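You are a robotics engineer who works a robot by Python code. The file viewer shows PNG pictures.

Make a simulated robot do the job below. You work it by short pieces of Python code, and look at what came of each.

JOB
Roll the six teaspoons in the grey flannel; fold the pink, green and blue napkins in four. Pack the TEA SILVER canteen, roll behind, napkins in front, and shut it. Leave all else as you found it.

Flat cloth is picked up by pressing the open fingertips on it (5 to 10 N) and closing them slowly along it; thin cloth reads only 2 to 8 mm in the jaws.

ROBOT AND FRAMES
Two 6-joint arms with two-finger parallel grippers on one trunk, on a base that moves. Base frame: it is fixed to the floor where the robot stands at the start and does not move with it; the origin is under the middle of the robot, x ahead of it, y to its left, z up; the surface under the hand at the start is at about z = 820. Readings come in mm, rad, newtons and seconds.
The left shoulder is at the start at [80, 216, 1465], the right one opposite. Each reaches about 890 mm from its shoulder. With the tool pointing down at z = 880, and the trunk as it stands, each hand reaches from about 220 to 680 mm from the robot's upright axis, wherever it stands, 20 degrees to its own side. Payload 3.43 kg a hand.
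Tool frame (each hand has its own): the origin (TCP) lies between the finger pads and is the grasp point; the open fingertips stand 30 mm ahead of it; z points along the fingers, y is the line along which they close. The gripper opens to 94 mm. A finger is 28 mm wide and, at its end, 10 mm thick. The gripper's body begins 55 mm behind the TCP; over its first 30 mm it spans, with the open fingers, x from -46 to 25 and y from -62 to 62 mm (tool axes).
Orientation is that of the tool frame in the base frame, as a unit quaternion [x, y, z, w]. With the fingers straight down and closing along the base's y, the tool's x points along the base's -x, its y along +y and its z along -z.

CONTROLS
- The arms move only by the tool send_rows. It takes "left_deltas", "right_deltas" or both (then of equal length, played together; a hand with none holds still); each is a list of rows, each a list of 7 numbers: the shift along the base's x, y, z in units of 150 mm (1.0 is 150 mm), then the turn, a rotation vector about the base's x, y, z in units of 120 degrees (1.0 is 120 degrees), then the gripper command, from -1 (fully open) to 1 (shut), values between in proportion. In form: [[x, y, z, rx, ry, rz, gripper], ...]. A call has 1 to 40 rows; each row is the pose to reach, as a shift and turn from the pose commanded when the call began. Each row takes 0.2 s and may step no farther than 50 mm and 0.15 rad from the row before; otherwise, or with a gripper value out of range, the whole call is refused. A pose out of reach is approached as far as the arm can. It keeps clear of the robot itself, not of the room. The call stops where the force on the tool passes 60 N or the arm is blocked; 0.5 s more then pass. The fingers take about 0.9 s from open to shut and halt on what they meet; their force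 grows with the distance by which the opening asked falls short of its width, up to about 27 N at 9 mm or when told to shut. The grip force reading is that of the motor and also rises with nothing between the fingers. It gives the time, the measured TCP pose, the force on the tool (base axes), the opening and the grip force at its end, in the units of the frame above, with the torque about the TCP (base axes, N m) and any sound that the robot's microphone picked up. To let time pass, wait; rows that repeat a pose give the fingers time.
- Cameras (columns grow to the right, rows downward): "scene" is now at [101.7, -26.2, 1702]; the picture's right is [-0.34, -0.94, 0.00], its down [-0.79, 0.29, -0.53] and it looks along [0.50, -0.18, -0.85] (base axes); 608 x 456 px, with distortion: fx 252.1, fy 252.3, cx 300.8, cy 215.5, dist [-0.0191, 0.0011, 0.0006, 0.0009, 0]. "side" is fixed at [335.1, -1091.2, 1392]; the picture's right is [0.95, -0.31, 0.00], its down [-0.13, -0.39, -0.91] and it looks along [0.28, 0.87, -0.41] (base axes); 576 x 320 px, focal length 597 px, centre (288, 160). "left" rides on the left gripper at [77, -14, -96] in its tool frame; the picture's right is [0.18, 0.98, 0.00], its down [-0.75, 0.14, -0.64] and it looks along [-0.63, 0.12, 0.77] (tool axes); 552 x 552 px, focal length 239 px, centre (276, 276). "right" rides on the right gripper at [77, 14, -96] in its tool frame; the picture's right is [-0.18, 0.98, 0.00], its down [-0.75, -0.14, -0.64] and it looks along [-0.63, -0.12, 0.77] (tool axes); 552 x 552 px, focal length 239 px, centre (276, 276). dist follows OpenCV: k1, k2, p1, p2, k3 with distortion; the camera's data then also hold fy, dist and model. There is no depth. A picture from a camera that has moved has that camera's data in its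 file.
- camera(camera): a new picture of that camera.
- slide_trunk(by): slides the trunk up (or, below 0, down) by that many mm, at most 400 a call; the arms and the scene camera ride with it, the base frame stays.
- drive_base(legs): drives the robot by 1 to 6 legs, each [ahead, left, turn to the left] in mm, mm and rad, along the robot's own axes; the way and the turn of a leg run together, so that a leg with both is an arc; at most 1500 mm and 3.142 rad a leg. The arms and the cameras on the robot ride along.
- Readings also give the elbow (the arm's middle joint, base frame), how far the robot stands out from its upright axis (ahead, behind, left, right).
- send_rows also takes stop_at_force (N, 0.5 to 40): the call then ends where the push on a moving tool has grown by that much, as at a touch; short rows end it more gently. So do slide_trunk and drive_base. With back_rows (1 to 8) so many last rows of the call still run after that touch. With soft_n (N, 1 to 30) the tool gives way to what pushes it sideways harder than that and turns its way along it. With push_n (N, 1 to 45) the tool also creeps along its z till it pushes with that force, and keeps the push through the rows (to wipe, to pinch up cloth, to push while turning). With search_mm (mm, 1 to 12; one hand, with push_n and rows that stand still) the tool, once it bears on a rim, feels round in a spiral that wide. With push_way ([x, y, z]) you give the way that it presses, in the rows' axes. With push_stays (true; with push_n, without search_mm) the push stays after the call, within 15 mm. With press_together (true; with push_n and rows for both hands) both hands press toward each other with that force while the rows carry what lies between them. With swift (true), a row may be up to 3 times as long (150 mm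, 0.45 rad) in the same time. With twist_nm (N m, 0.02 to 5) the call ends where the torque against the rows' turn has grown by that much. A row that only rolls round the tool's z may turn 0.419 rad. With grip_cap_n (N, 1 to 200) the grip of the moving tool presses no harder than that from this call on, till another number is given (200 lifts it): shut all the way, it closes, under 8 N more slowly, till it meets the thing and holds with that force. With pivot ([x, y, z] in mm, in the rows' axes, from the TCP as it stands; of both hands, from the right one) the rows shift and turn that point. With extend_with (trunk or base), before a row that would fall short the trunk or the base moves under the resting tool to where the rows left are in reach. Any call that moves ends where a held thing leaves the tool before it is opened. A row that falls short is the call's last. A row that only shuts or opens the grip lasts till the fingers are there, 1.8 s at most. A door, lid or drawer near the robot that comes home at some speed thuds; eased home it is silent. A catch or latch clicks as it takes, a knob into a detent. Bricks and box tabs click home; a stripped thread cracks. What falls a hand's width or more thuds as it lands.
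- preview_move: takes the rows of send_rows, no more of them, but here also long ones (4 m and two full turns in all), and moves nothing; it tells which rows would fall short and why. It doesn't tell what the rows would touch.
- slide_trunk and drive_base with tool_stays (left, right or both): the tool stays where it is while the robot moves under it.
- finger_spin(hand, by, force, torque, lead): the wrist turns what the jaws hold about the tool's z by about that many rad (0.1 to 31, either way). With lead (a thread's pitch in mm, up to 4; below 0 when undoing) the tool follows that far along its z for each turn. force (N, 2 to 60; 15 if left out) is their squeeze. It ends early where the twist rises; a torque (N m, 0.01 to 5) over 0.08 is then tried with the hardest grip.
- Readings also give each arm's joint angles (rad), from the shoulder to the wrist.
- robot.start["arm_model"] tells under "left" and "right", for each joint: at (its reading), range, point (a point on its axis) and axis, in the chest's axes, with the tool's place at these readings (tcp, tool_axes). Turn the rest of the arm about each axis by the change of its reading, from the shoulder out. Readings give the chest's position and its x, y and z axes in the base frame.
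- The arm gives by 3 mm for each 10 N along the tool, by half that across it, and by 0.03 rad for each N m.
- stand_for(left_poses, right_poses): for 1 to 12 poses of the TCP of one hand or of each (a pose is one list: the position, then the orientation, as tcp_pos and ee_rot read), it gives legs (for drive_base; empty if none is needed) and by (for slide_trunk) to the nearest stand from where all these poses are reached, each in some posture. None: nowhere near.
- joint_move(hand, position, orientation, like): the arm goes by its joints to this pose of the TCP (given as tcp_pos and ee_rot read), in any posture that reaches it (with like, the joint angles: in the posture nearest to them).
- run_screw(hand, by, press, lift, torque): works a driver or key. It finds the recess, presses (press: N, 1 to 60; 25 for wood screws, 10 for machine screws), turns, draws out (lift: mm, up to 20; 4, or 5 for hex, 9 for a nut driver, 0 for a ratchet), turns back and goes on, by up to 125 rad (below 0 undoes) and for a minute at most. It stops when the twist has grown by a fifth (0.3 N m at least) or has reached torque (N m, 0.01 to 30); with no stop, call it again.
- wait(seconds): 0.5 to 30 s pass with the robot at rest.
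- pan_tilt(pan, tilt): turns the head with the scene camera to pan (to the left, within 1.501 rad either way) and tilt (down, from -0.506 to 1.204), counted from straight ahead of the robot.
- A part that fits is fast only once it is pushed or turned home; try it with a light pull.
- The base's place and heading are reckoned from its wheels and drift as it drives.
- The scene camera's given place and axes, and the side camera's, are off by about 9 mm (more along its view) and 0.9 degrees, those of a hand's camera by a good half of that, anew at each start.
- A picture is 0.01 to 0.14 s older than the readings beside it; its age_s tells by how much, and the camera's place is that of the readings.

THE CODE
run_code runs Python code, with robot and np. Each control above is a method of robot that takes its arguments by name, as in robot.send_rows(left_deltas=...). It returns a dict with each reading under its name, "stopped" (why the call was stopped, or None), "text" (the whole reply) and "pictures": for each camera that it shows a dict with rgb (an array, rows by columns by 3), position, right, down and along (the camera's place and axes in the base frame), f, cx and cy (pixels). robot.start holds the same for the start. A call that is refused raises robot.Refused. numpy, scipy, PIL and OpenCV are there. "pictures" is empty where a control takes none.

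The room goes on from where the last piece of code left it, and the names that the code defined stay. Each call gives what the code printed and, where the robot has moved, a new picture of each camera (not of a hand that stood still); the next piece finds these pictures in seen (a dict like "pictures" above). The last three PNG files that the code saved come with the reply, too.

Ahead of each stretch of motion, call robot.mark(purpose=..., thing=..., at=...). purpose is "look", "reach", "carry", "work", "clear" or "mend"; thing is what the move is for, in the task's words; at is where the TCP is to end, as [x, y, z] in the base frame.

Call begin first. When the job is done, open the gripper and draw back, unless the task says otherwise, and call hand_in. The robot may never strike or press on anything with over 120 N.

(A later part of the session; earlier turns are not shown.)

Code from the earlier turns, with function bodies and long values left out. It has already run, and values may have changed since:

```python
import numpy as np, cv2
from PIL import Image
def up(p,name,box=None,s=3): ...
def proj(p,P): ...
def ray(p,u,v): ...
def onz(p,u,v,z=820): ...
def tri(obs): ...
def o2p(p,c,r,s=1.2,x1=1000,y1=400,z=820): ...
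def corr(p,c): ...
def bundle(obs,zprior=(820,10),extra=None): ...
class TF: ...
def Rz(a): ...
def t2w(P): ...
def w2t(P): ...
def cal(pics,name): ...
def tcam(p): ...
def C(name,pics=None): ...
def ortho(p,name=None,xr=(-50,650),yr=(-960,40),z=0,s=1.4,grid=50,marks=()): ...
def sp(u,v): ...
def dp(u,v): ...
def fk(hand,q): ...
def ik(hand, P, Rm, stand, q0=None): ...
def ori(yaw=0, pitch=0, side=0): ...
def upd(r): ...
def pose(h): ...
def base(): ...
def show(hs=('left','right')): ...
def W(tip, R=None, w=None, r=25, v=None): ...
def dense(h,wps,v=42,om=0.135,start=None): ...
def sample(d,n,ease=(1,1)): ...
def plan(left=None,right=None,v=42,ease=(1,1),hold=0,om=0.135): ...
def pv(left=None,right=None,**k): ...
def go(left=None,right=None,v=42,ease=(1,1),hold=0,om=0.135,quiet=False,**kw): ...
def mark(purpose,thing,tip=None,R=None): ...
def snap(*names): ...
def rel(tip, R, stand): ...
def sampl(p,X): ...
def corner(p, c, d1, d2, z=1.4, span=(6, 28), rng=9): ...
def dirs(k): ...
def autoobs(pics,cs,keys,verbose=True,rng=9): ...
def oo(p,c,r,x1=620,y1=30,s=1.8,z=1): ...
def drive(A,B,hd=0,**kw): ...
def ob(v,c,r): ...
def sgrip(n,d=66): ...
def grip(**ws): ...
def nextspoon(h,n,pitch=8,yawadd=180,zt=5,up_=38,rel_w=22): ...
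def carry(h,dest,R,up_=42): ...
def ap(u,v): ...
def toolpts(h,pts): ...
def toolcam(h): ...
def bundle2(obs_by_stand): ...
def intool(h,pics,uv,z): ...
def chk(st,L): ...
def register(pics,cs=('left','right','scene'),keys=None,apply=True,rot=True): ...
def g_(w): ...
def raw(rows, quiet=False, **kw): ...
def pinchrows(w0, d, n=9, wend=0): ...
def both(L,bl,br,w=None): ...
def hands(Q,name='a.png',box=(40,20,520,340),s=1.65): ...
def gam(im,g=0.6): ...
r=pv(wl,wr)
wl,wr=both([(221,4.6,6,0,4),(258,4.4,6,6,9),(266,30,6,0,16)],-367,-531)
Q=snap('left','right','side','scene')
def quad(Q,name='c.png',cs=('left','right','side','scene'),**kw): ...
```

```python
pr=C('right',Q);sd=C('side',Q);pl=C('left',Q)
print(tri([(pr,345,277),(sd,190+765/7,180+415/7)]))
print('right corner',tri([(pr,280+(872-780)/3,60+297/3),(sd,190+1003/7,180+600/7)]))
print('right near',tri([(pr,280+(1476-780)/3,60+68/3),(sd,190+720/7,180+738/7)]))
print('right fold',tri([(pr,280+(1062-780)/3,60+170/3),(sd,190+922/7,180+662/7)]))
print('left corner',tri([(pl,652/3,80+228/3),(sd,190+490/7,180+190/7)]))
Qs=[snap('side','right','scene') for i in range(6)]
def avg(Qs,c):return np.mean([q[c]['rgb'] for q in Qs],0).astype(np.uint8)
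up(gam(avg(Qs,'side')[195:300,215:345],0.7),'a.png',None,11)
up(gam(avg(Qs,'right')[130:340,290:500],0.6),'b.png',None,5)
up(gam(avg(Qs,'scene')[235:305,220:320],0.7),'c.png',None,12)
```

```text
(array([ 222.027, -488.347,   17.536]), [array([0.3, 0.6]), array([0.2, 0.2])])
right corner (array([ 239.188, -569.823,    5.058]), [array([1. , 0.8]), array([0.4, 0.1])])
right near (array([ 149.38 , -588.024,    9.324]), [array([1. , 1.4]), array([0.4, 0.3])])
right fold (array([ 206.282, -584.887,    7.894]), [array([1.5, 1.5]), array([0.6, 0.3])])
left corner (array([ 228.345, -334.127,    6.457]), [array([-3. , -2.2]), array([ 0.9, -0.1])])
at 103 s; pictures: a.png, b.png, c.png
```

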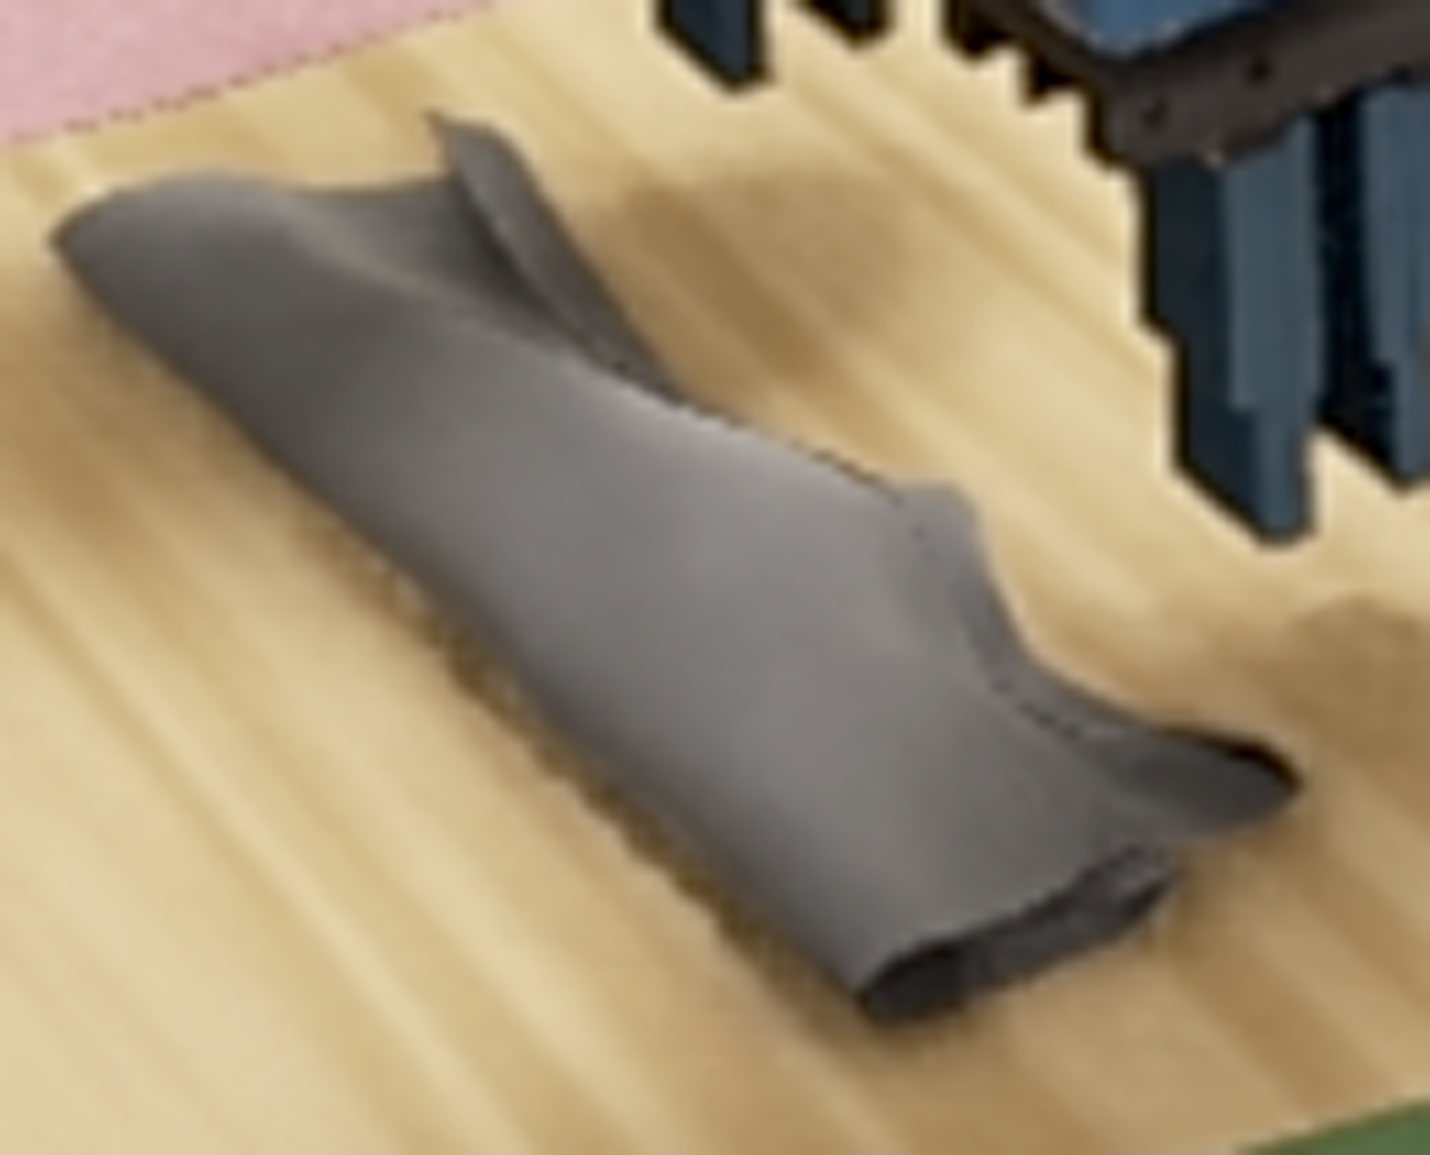

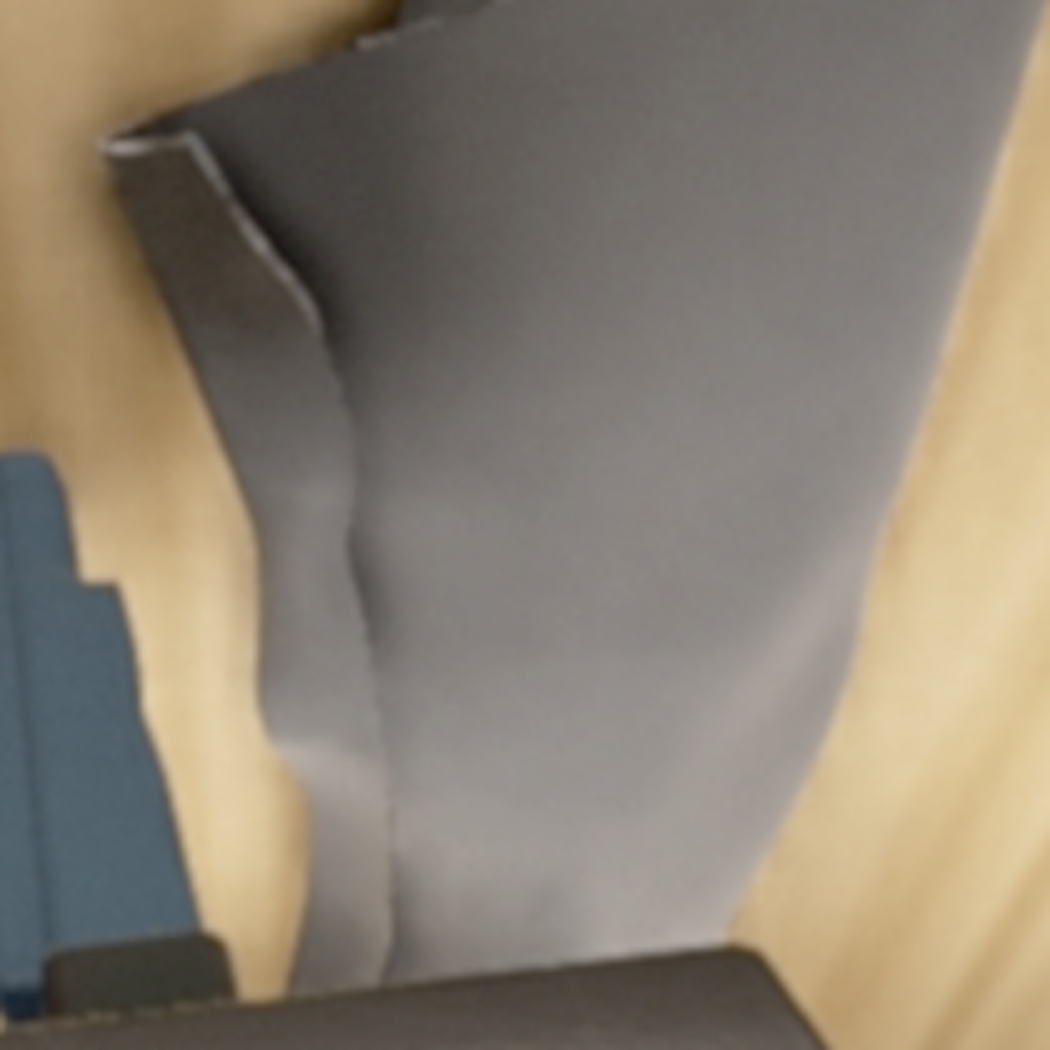

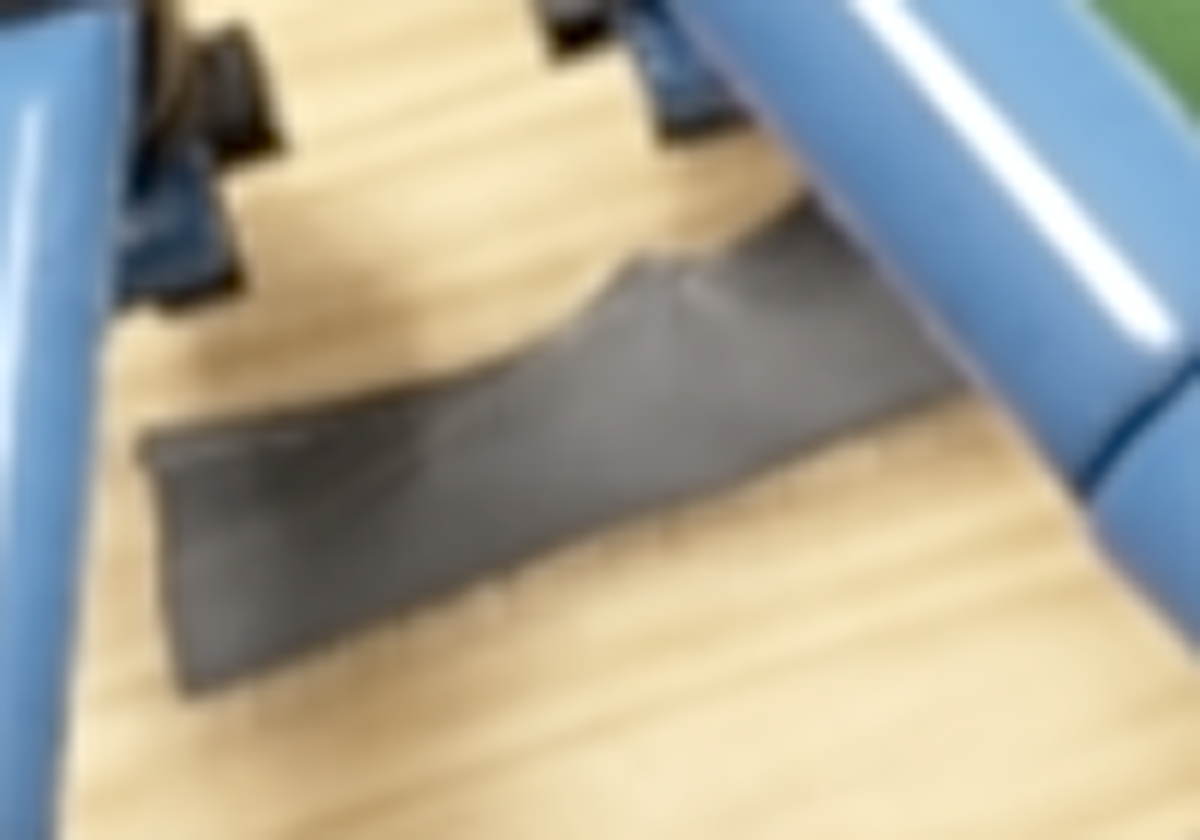

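```python
Rg=ori(90,7)
wr=[W([250,-510,55],ori(90,7),40,r=25),W([176,-455,50],Rg,76,r=18),W([174,-453,9],Rg,76,v=18)]
wl=[W([262,-330,62],ori(-90,6),20,r=30),W([250,-200,95],ori(-90,6),25)]
r=pv(wl,wr)
if 'every row' in r['text']:
    mark('reach','roll of teaspoons',[174,-453,9],Rg);go(wl,wr)
    Q=snap('left','right','side','scene');up(gam(Q['side']['rgb'][180:320,190:370],.8),'b.png',None,7);hands(Q,box=(0,40,552,340),s=1.45)
```

```text
7 rows: every row is in reach
["left joints allow a turn about the tool's z of: [1.222, -4.538]", "right joints allow a turn about the tool's z of: [3.84, -1.92]"]
left tcp [ 247.1 -199.7  124.9] tip [ 250.1 -199.8   95. ] z [ 0.1 -0.  -1. ] x [ 0.  1. -0.] w 23.9 gf 0.1 F [1.  0.4 0.2] q [ 0.09  0.17  0.    1.66  0.01 -1.73 -1.66]
right tcp [ 170.8 -452.8   39.5] tip [ 174.7 -452.8    9.8] z [ 0.13 -0.   -0.99] x [-0. -1.  0.] w 75.7 gf 0.1 F [1.8 0.1 0.8] q [-0.58  0.11  0.    1.46 -0.07 -1.46 -0.99]
base [-266.56  -456.484   -0.007   -9.7  ] t 105.0 stopped None
at 105 s; pictures: scene, right, left, side, b.png, a.png
```

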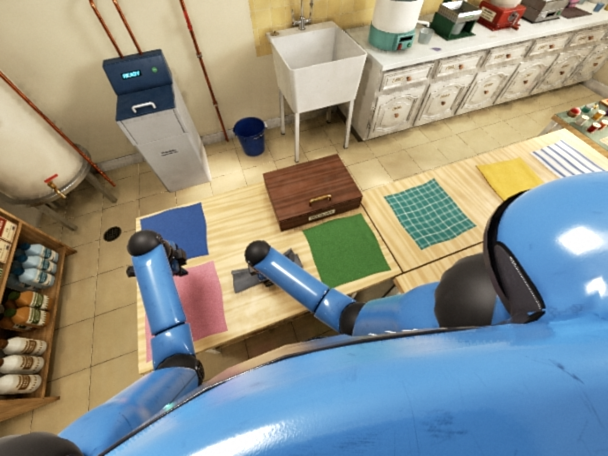

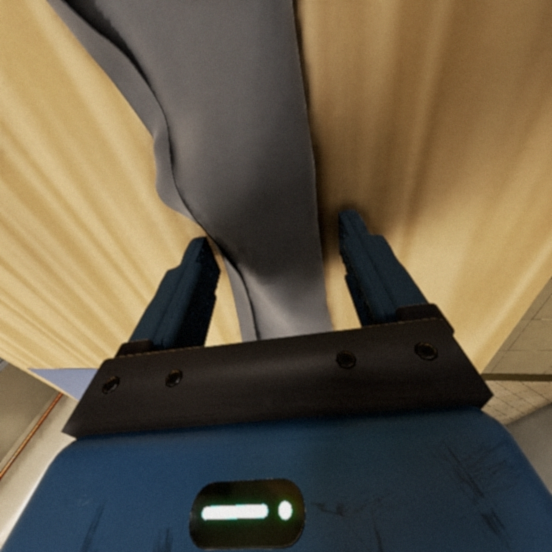

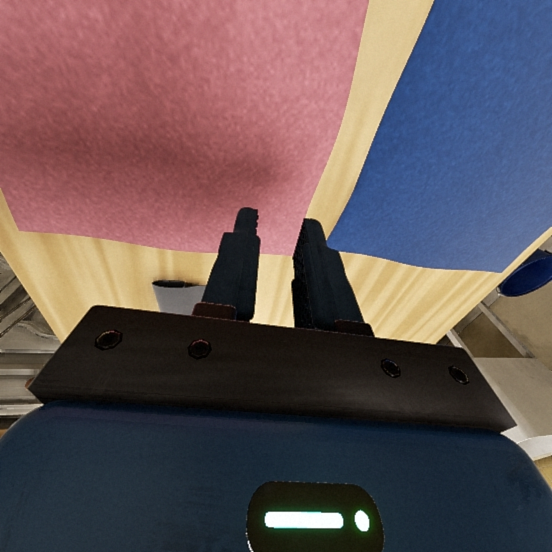

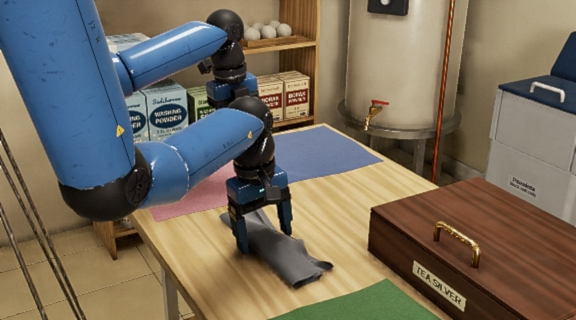

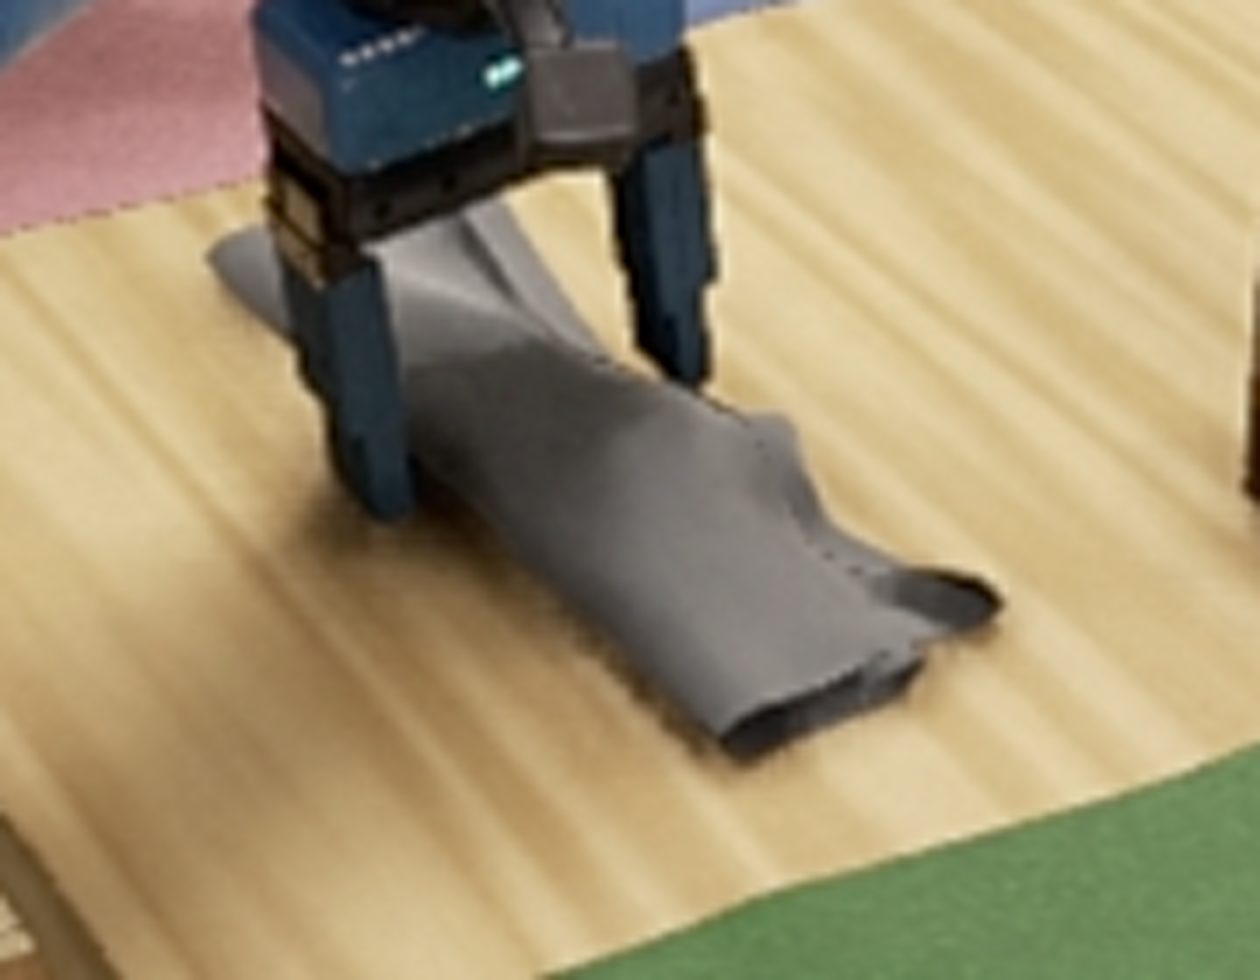

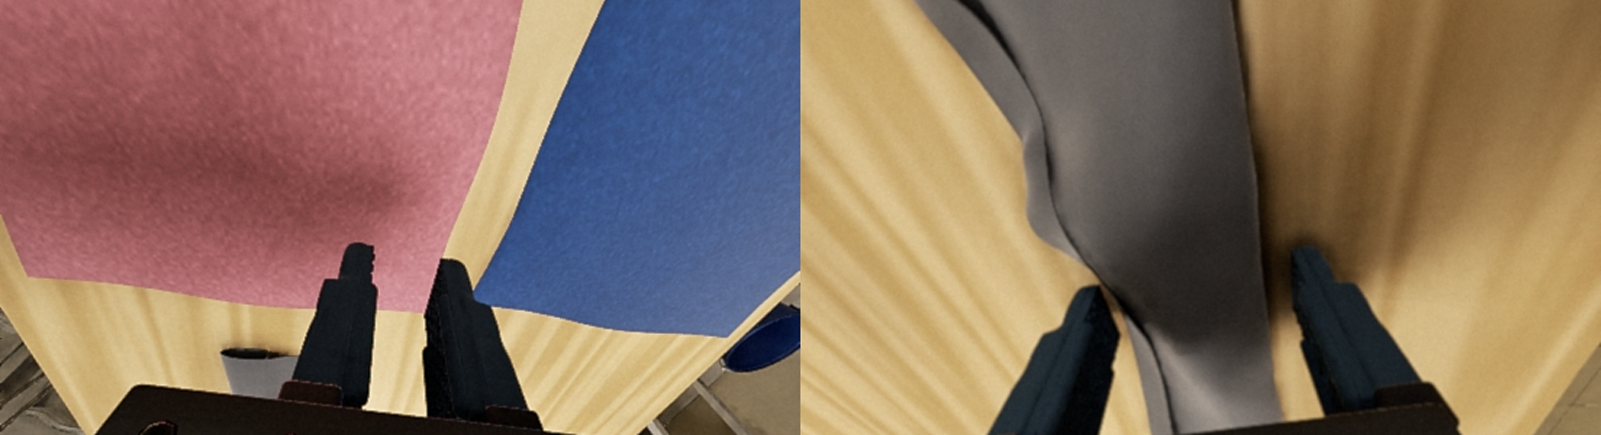

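```python
mark('work','roll of teaspoons',[174,-453,9],Rg)
raw({'right':[(0,0,0,w) for w in(55,35,0)]},grip_cap_n=14)
Q=snap('right','side','scene');up(gam(Q['side']['rgb'][180:320,190:370],.8),'b.png',None,7);up(gam(Q['right']['rgb'][0:360,40:460],.7),'a.png',None,2.5)
```

```text
['left_mean force: [1.0, 0.44, 0.17]', 'right_mean force: [0.62, 0.47, -0.08]']
right tcp [ 170.7 -452.7   39.2] tip [ 174.5 -452.7    9.5] z [ 0.13 -0.   -0.99] x [-0. -1.  0.] w 13.8 gf 12.5 F [ 0.8 -0.7  1.6] q [-0.58  0.11  0.    1.46 -0.07 -1.46 -0.99]
base [-266.56  -456.484   -0.007   -9.7  ] t 112.7 stopped None
at 114 s; pictures: scene, right, side, b.png, a.png
```

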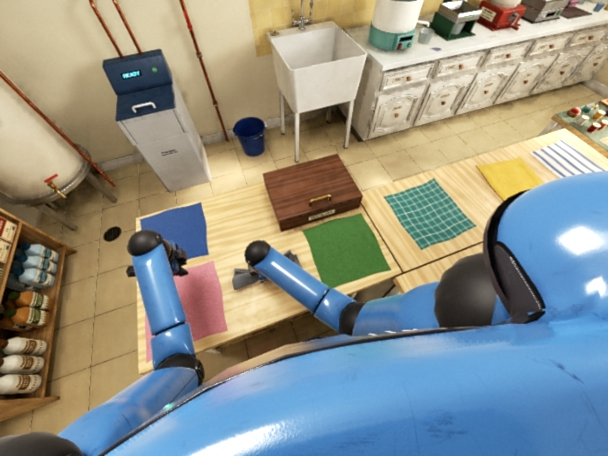

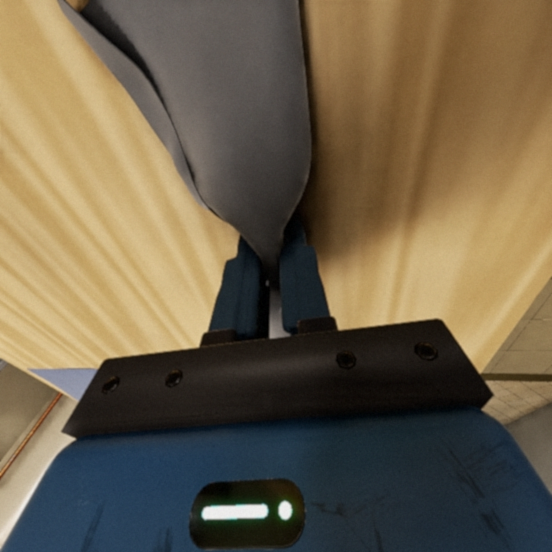

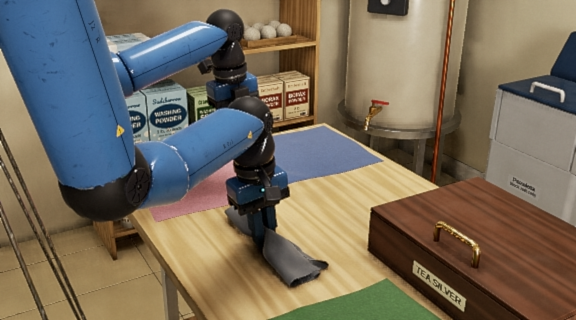

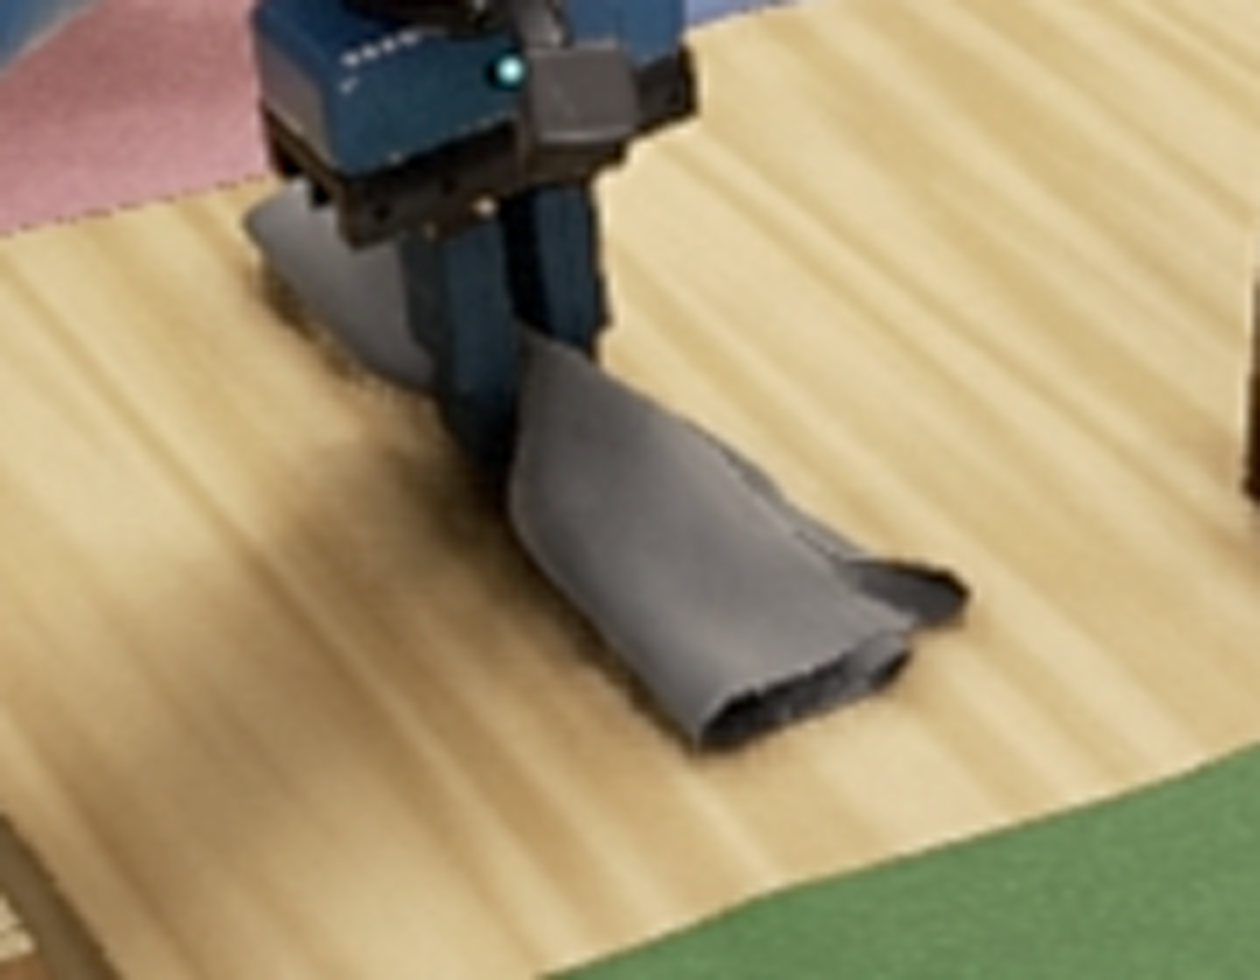

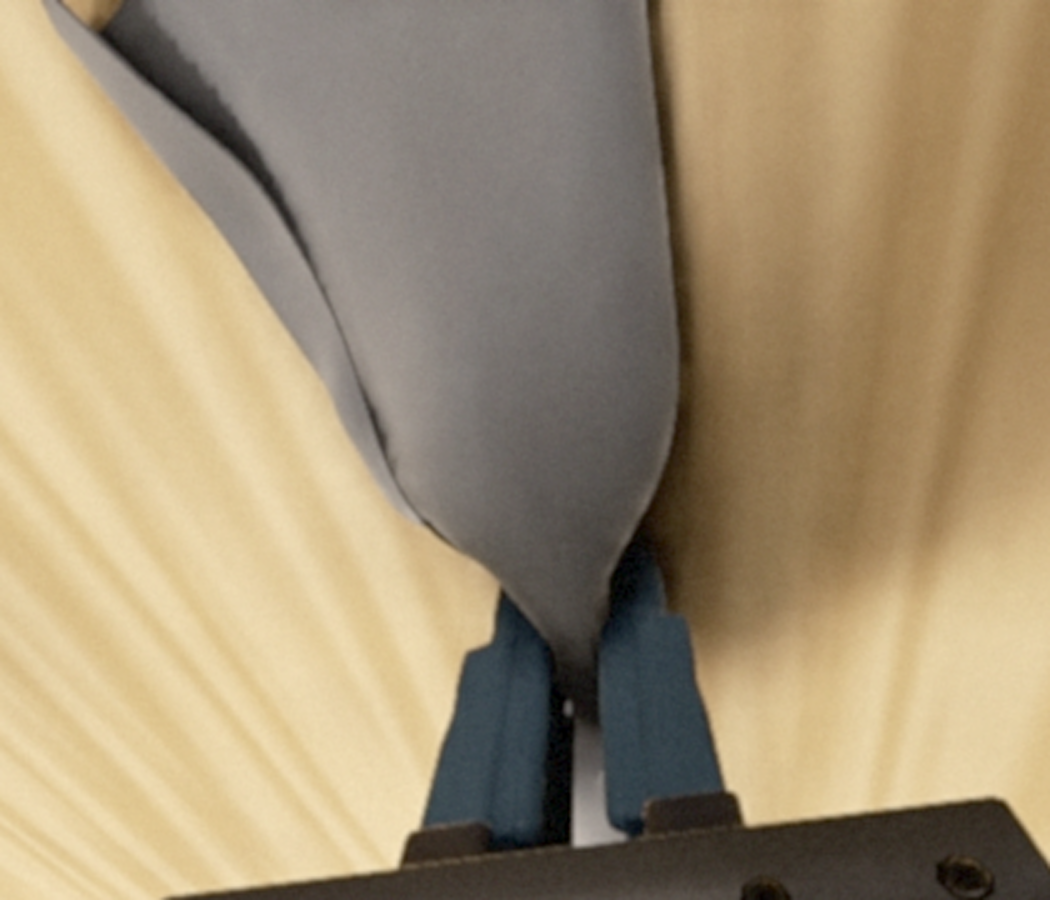

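```python
wr=[W([178,-453,35],Rg,r=10,v=10),W([196,-453,58],ori(90,-5),v=12)]
go(right=wr,ease=(1,0))
Q=snap('right','side','scene','left');up(gam(Q['side']['rgb'][160:300,190:370],.8),'b.png',None,7);up(gam(Q['right']['rgb'][0:360,40:460],.7),'a.png',None,2.5)
```

```text
["right joints allow a turn about the tool's z of: [4.014, -1.92]"]
right tcp [ 198.7 -452.9   88.3] tip [ 196.1 -452.8   58.4] z [-0.09  0.   -1.  ] x [-0. -1. -0.] w 6.8 gf 13.2 F [ 0.4 -0.9 -0.9] q [-0.49  0.28  0.    1.39  0.05 -1.75 -1.07]
base [-266.56  -456.484   -0.007   -9.7  ] t 119.3 stopped None
at 121 s; pictures: scene, right, side, b.png, a.png
```

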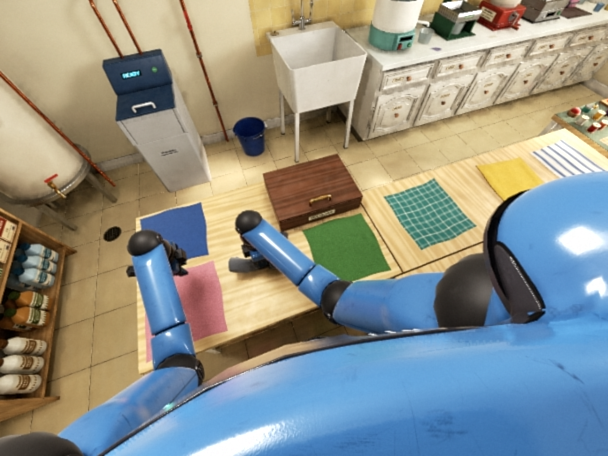

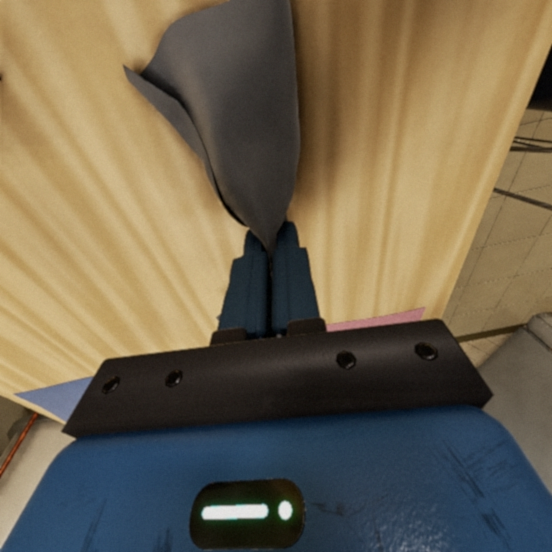

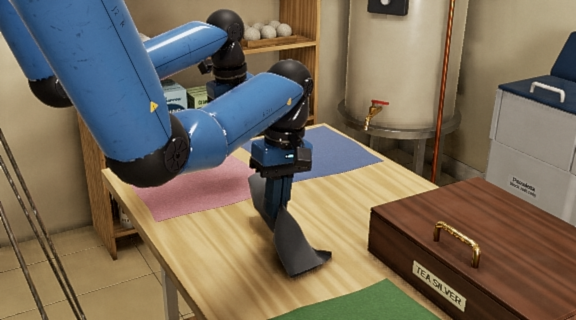

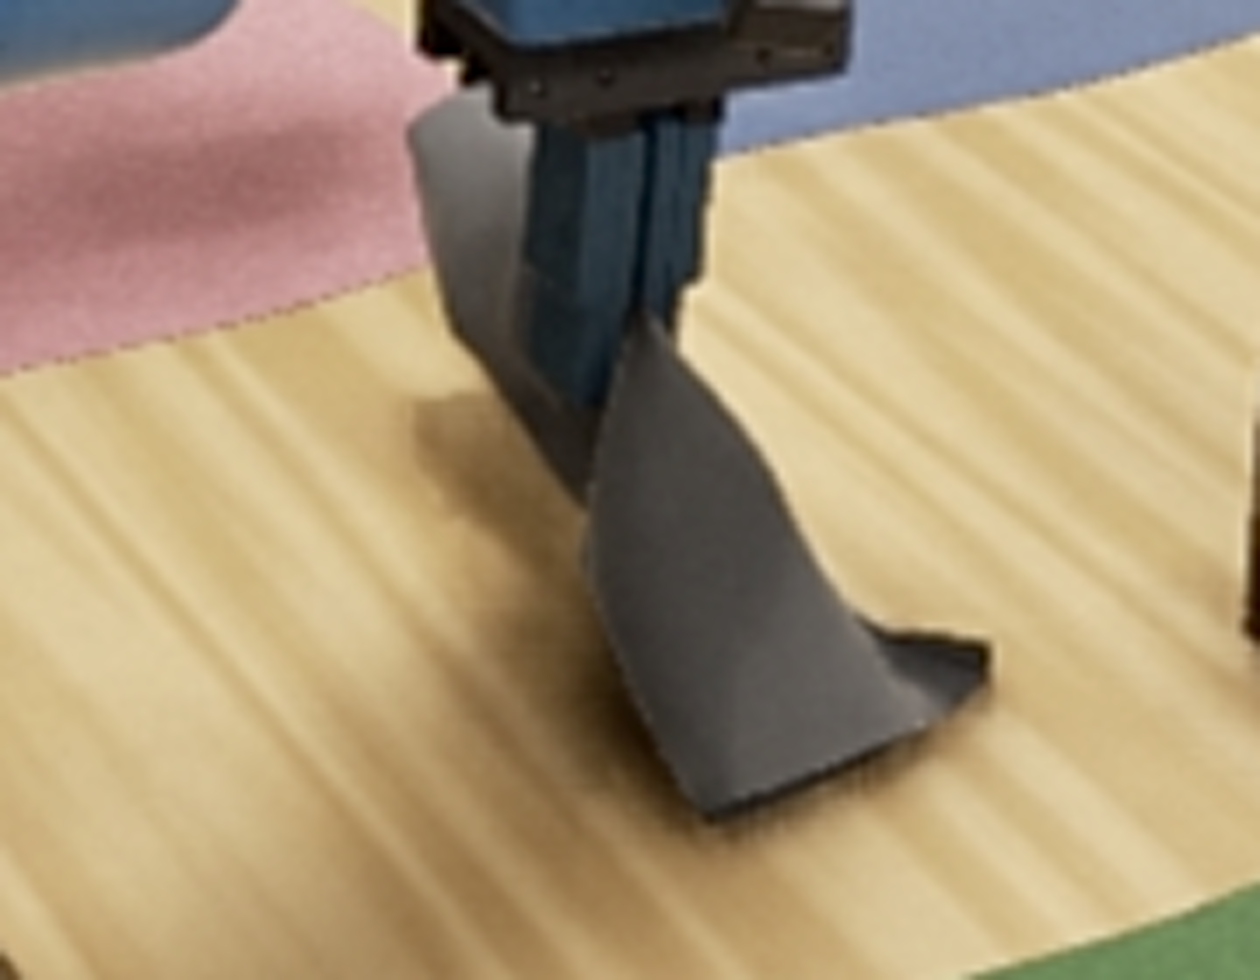

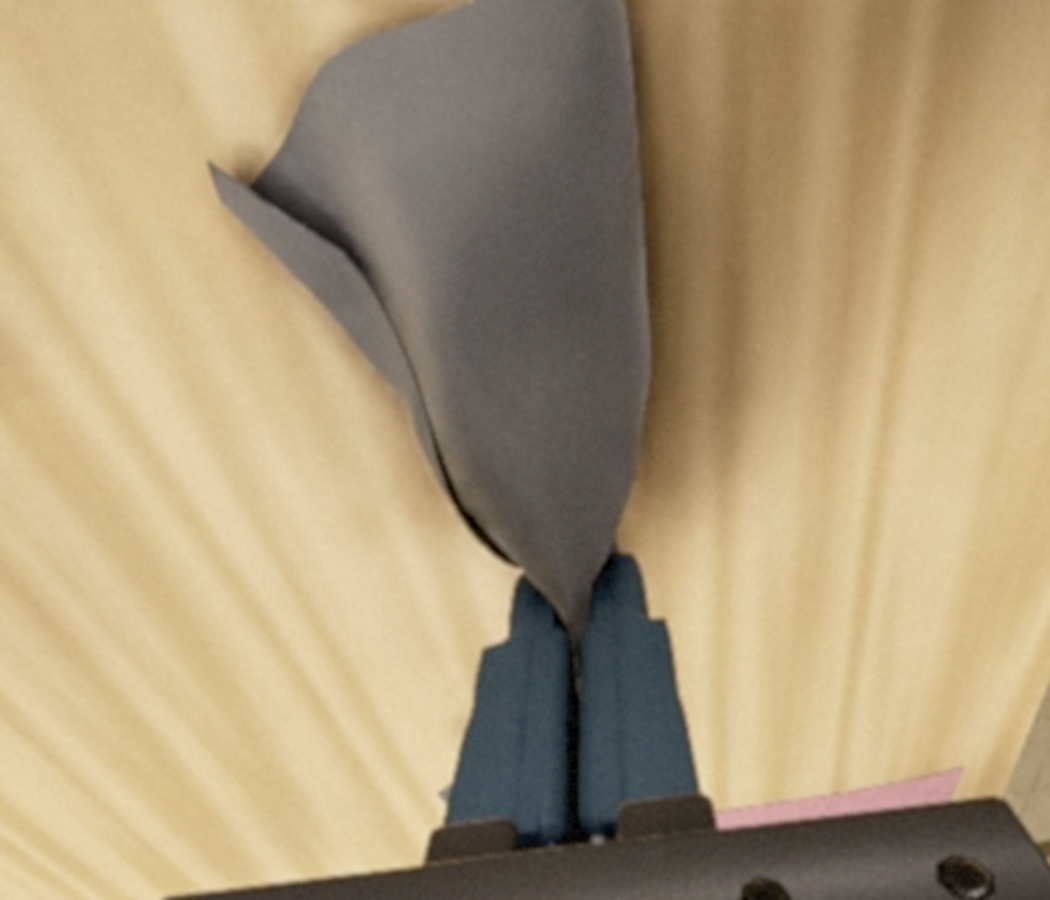

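```python
wr=[W([208,-453,36],ori(90,-12),r=10,v=14),W([216,-453,20],ori(90,-16),v=12)]
go(right=wr,ease=(0,1))
Q=snap('right','side','scene','left');up(gam(Q['side']['rgb'][160:300,190:370],.8),'b.png',None,7);up(gam(Q['right']['rgb'][0:360,40:460],.7),'a.png',None,2.5)
```

```text
["right joints allow a turn about the tool's z of: [4.014, -1.745]"]
right tcp [ 224.9 -453.4   50. ] tip [ 216.6 -453.4   21.2] z [-0.28 -0.   -0.96] x [ 0. -1.  0.] w 6.8 gf 13.8 F [-0.1  1.9  4.8] q [-0.43  0.51  0.    0.9   0.12 -1.66 -1.15]
base [-266.56  -456.484   -0.007   -9.7  ] t 125.5 stopped None
at 127 s; pictures: scene, right, side, b.png, a.png
```

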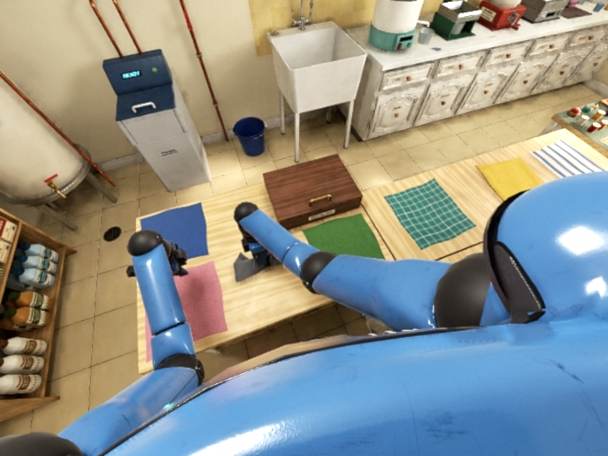

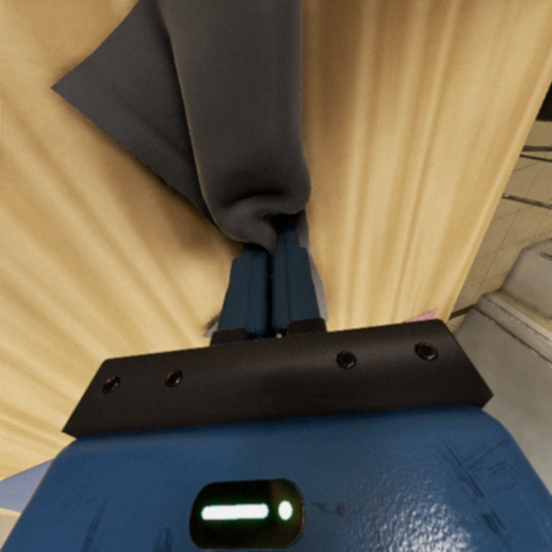

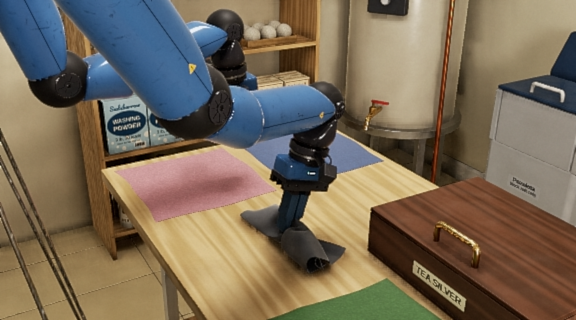

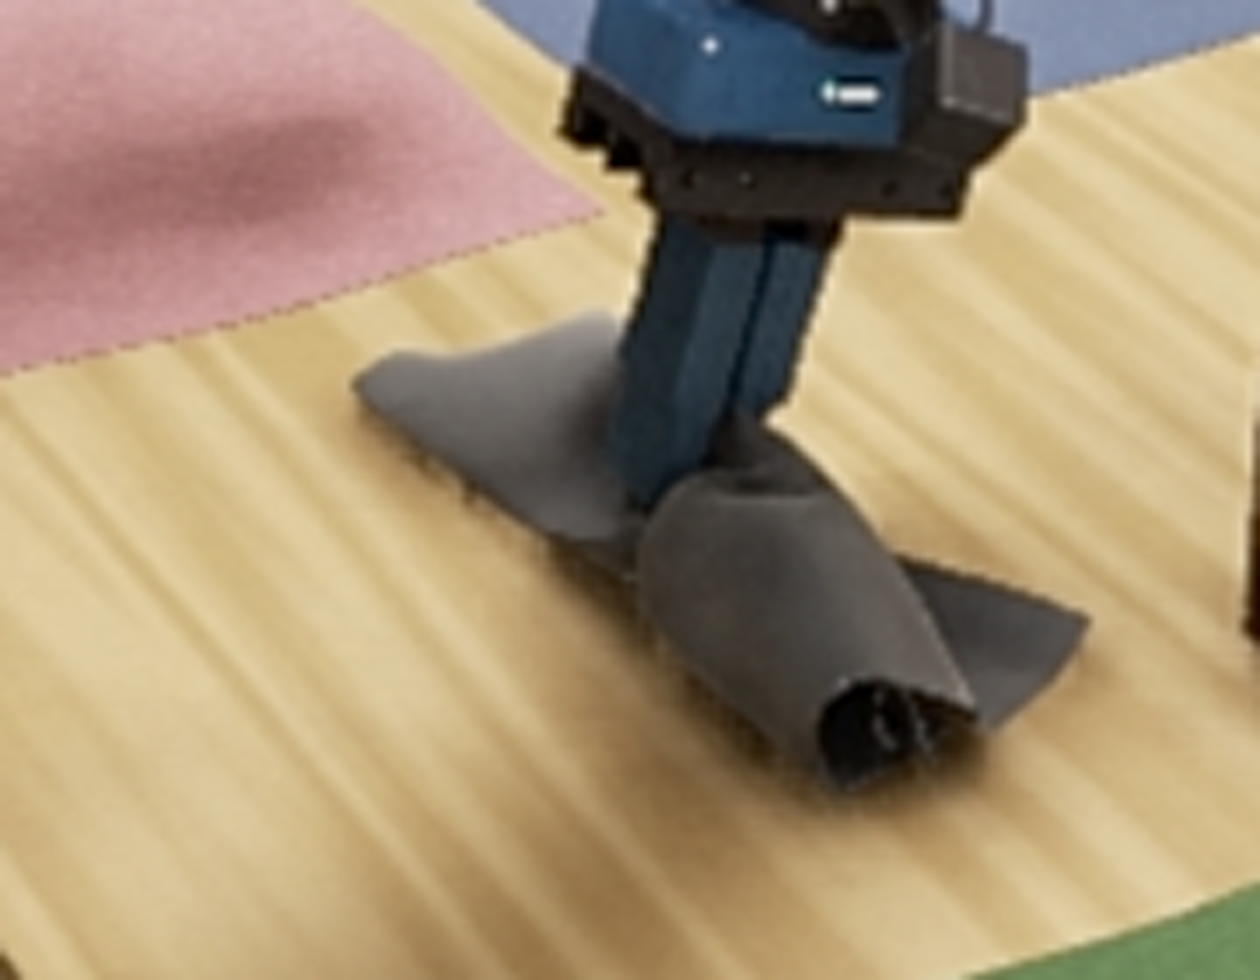

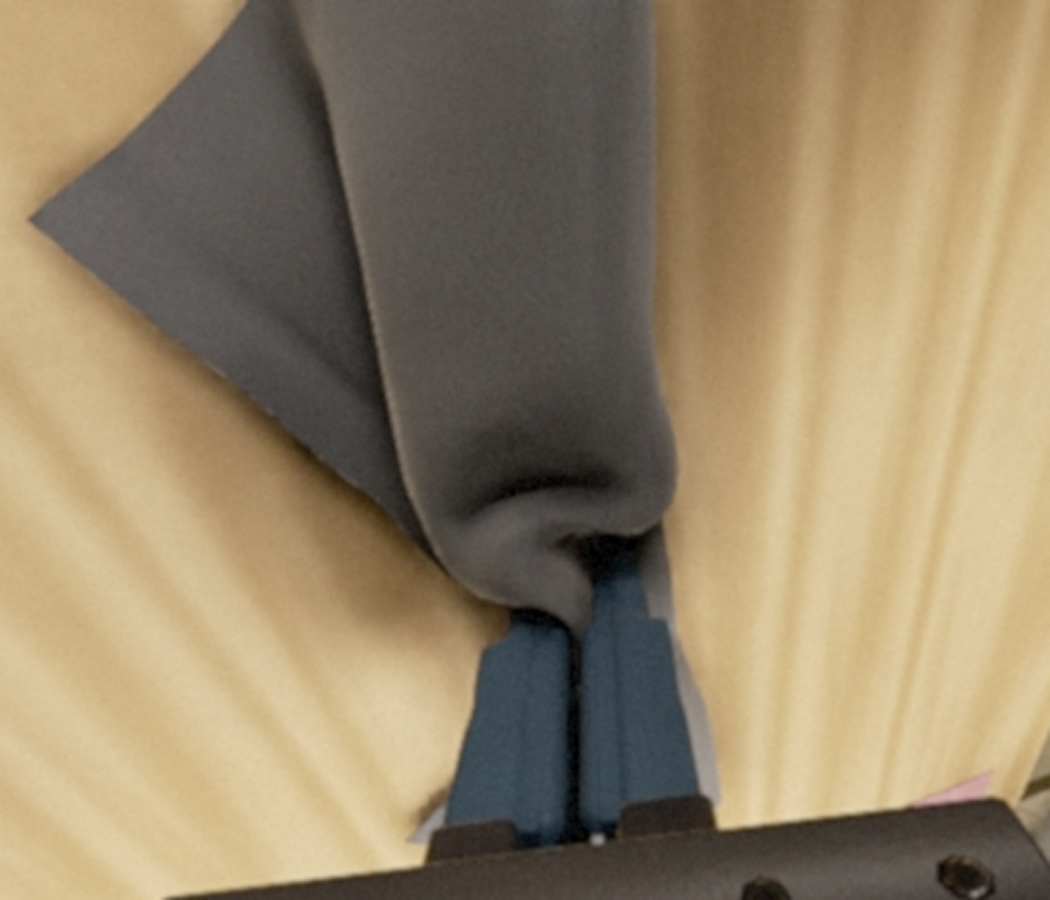

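```python
mark('clear','roll of teaspoons',[235,-520,110],ori(90,0))
raw({'right':[(0,0,2,36)]})
wr=[W([226,-458,60],ori(90,-10),40,r=20,v=25),W([235,-530,105],ori(90,0),40)]
go(right=wr)
Q=snap('right','side','scene','left');up(gam(Q['side']['rgb'][180:300,210:370],.7),'b.png',None,8);up(gam(Q['right']['rgb'][60:360,140:460],.6),'a.png',None,3.5)
quad(Q,xr=(120,320),yr=(-620,-300),z=10,s=2.4,grid=20)
```

```text
right tcp [ 224.3 -453.1   50.4] tip [ 215.9 -453.2   21.6] z [-0.28 -0.   -0.96] x [ 0. -1.  0.] w 35.9 gf 0.0 F [ 0.6 -0.1  1.7] q [-0.44  0.5   0.    0.9   0.12 -1.66 -1.15]
base [-266.56  -456.484   -0.007   -9.7  ] t 128.6 stopped None
["right joints allow a turn about the tool's z of: [4.189, -1.745]"]
right tcp [ 234.4 -530.9  135.3] tip [ 234.5 -530.8  105.3] z [ 0.  0. -1.] x [-0.01 -1.   -0.  ] w 39.8 gf 0.1 F [1.5 0.1 0.1] q [-0.32  0.25  0.    1.58  0.   -1.83 -1.25]
base [-266.56  -456.484   -0.007   -9.7  ] t 130.3 stopped None
at 130 s; pictures: scene, right, side, b.png, a.png, c.png
```

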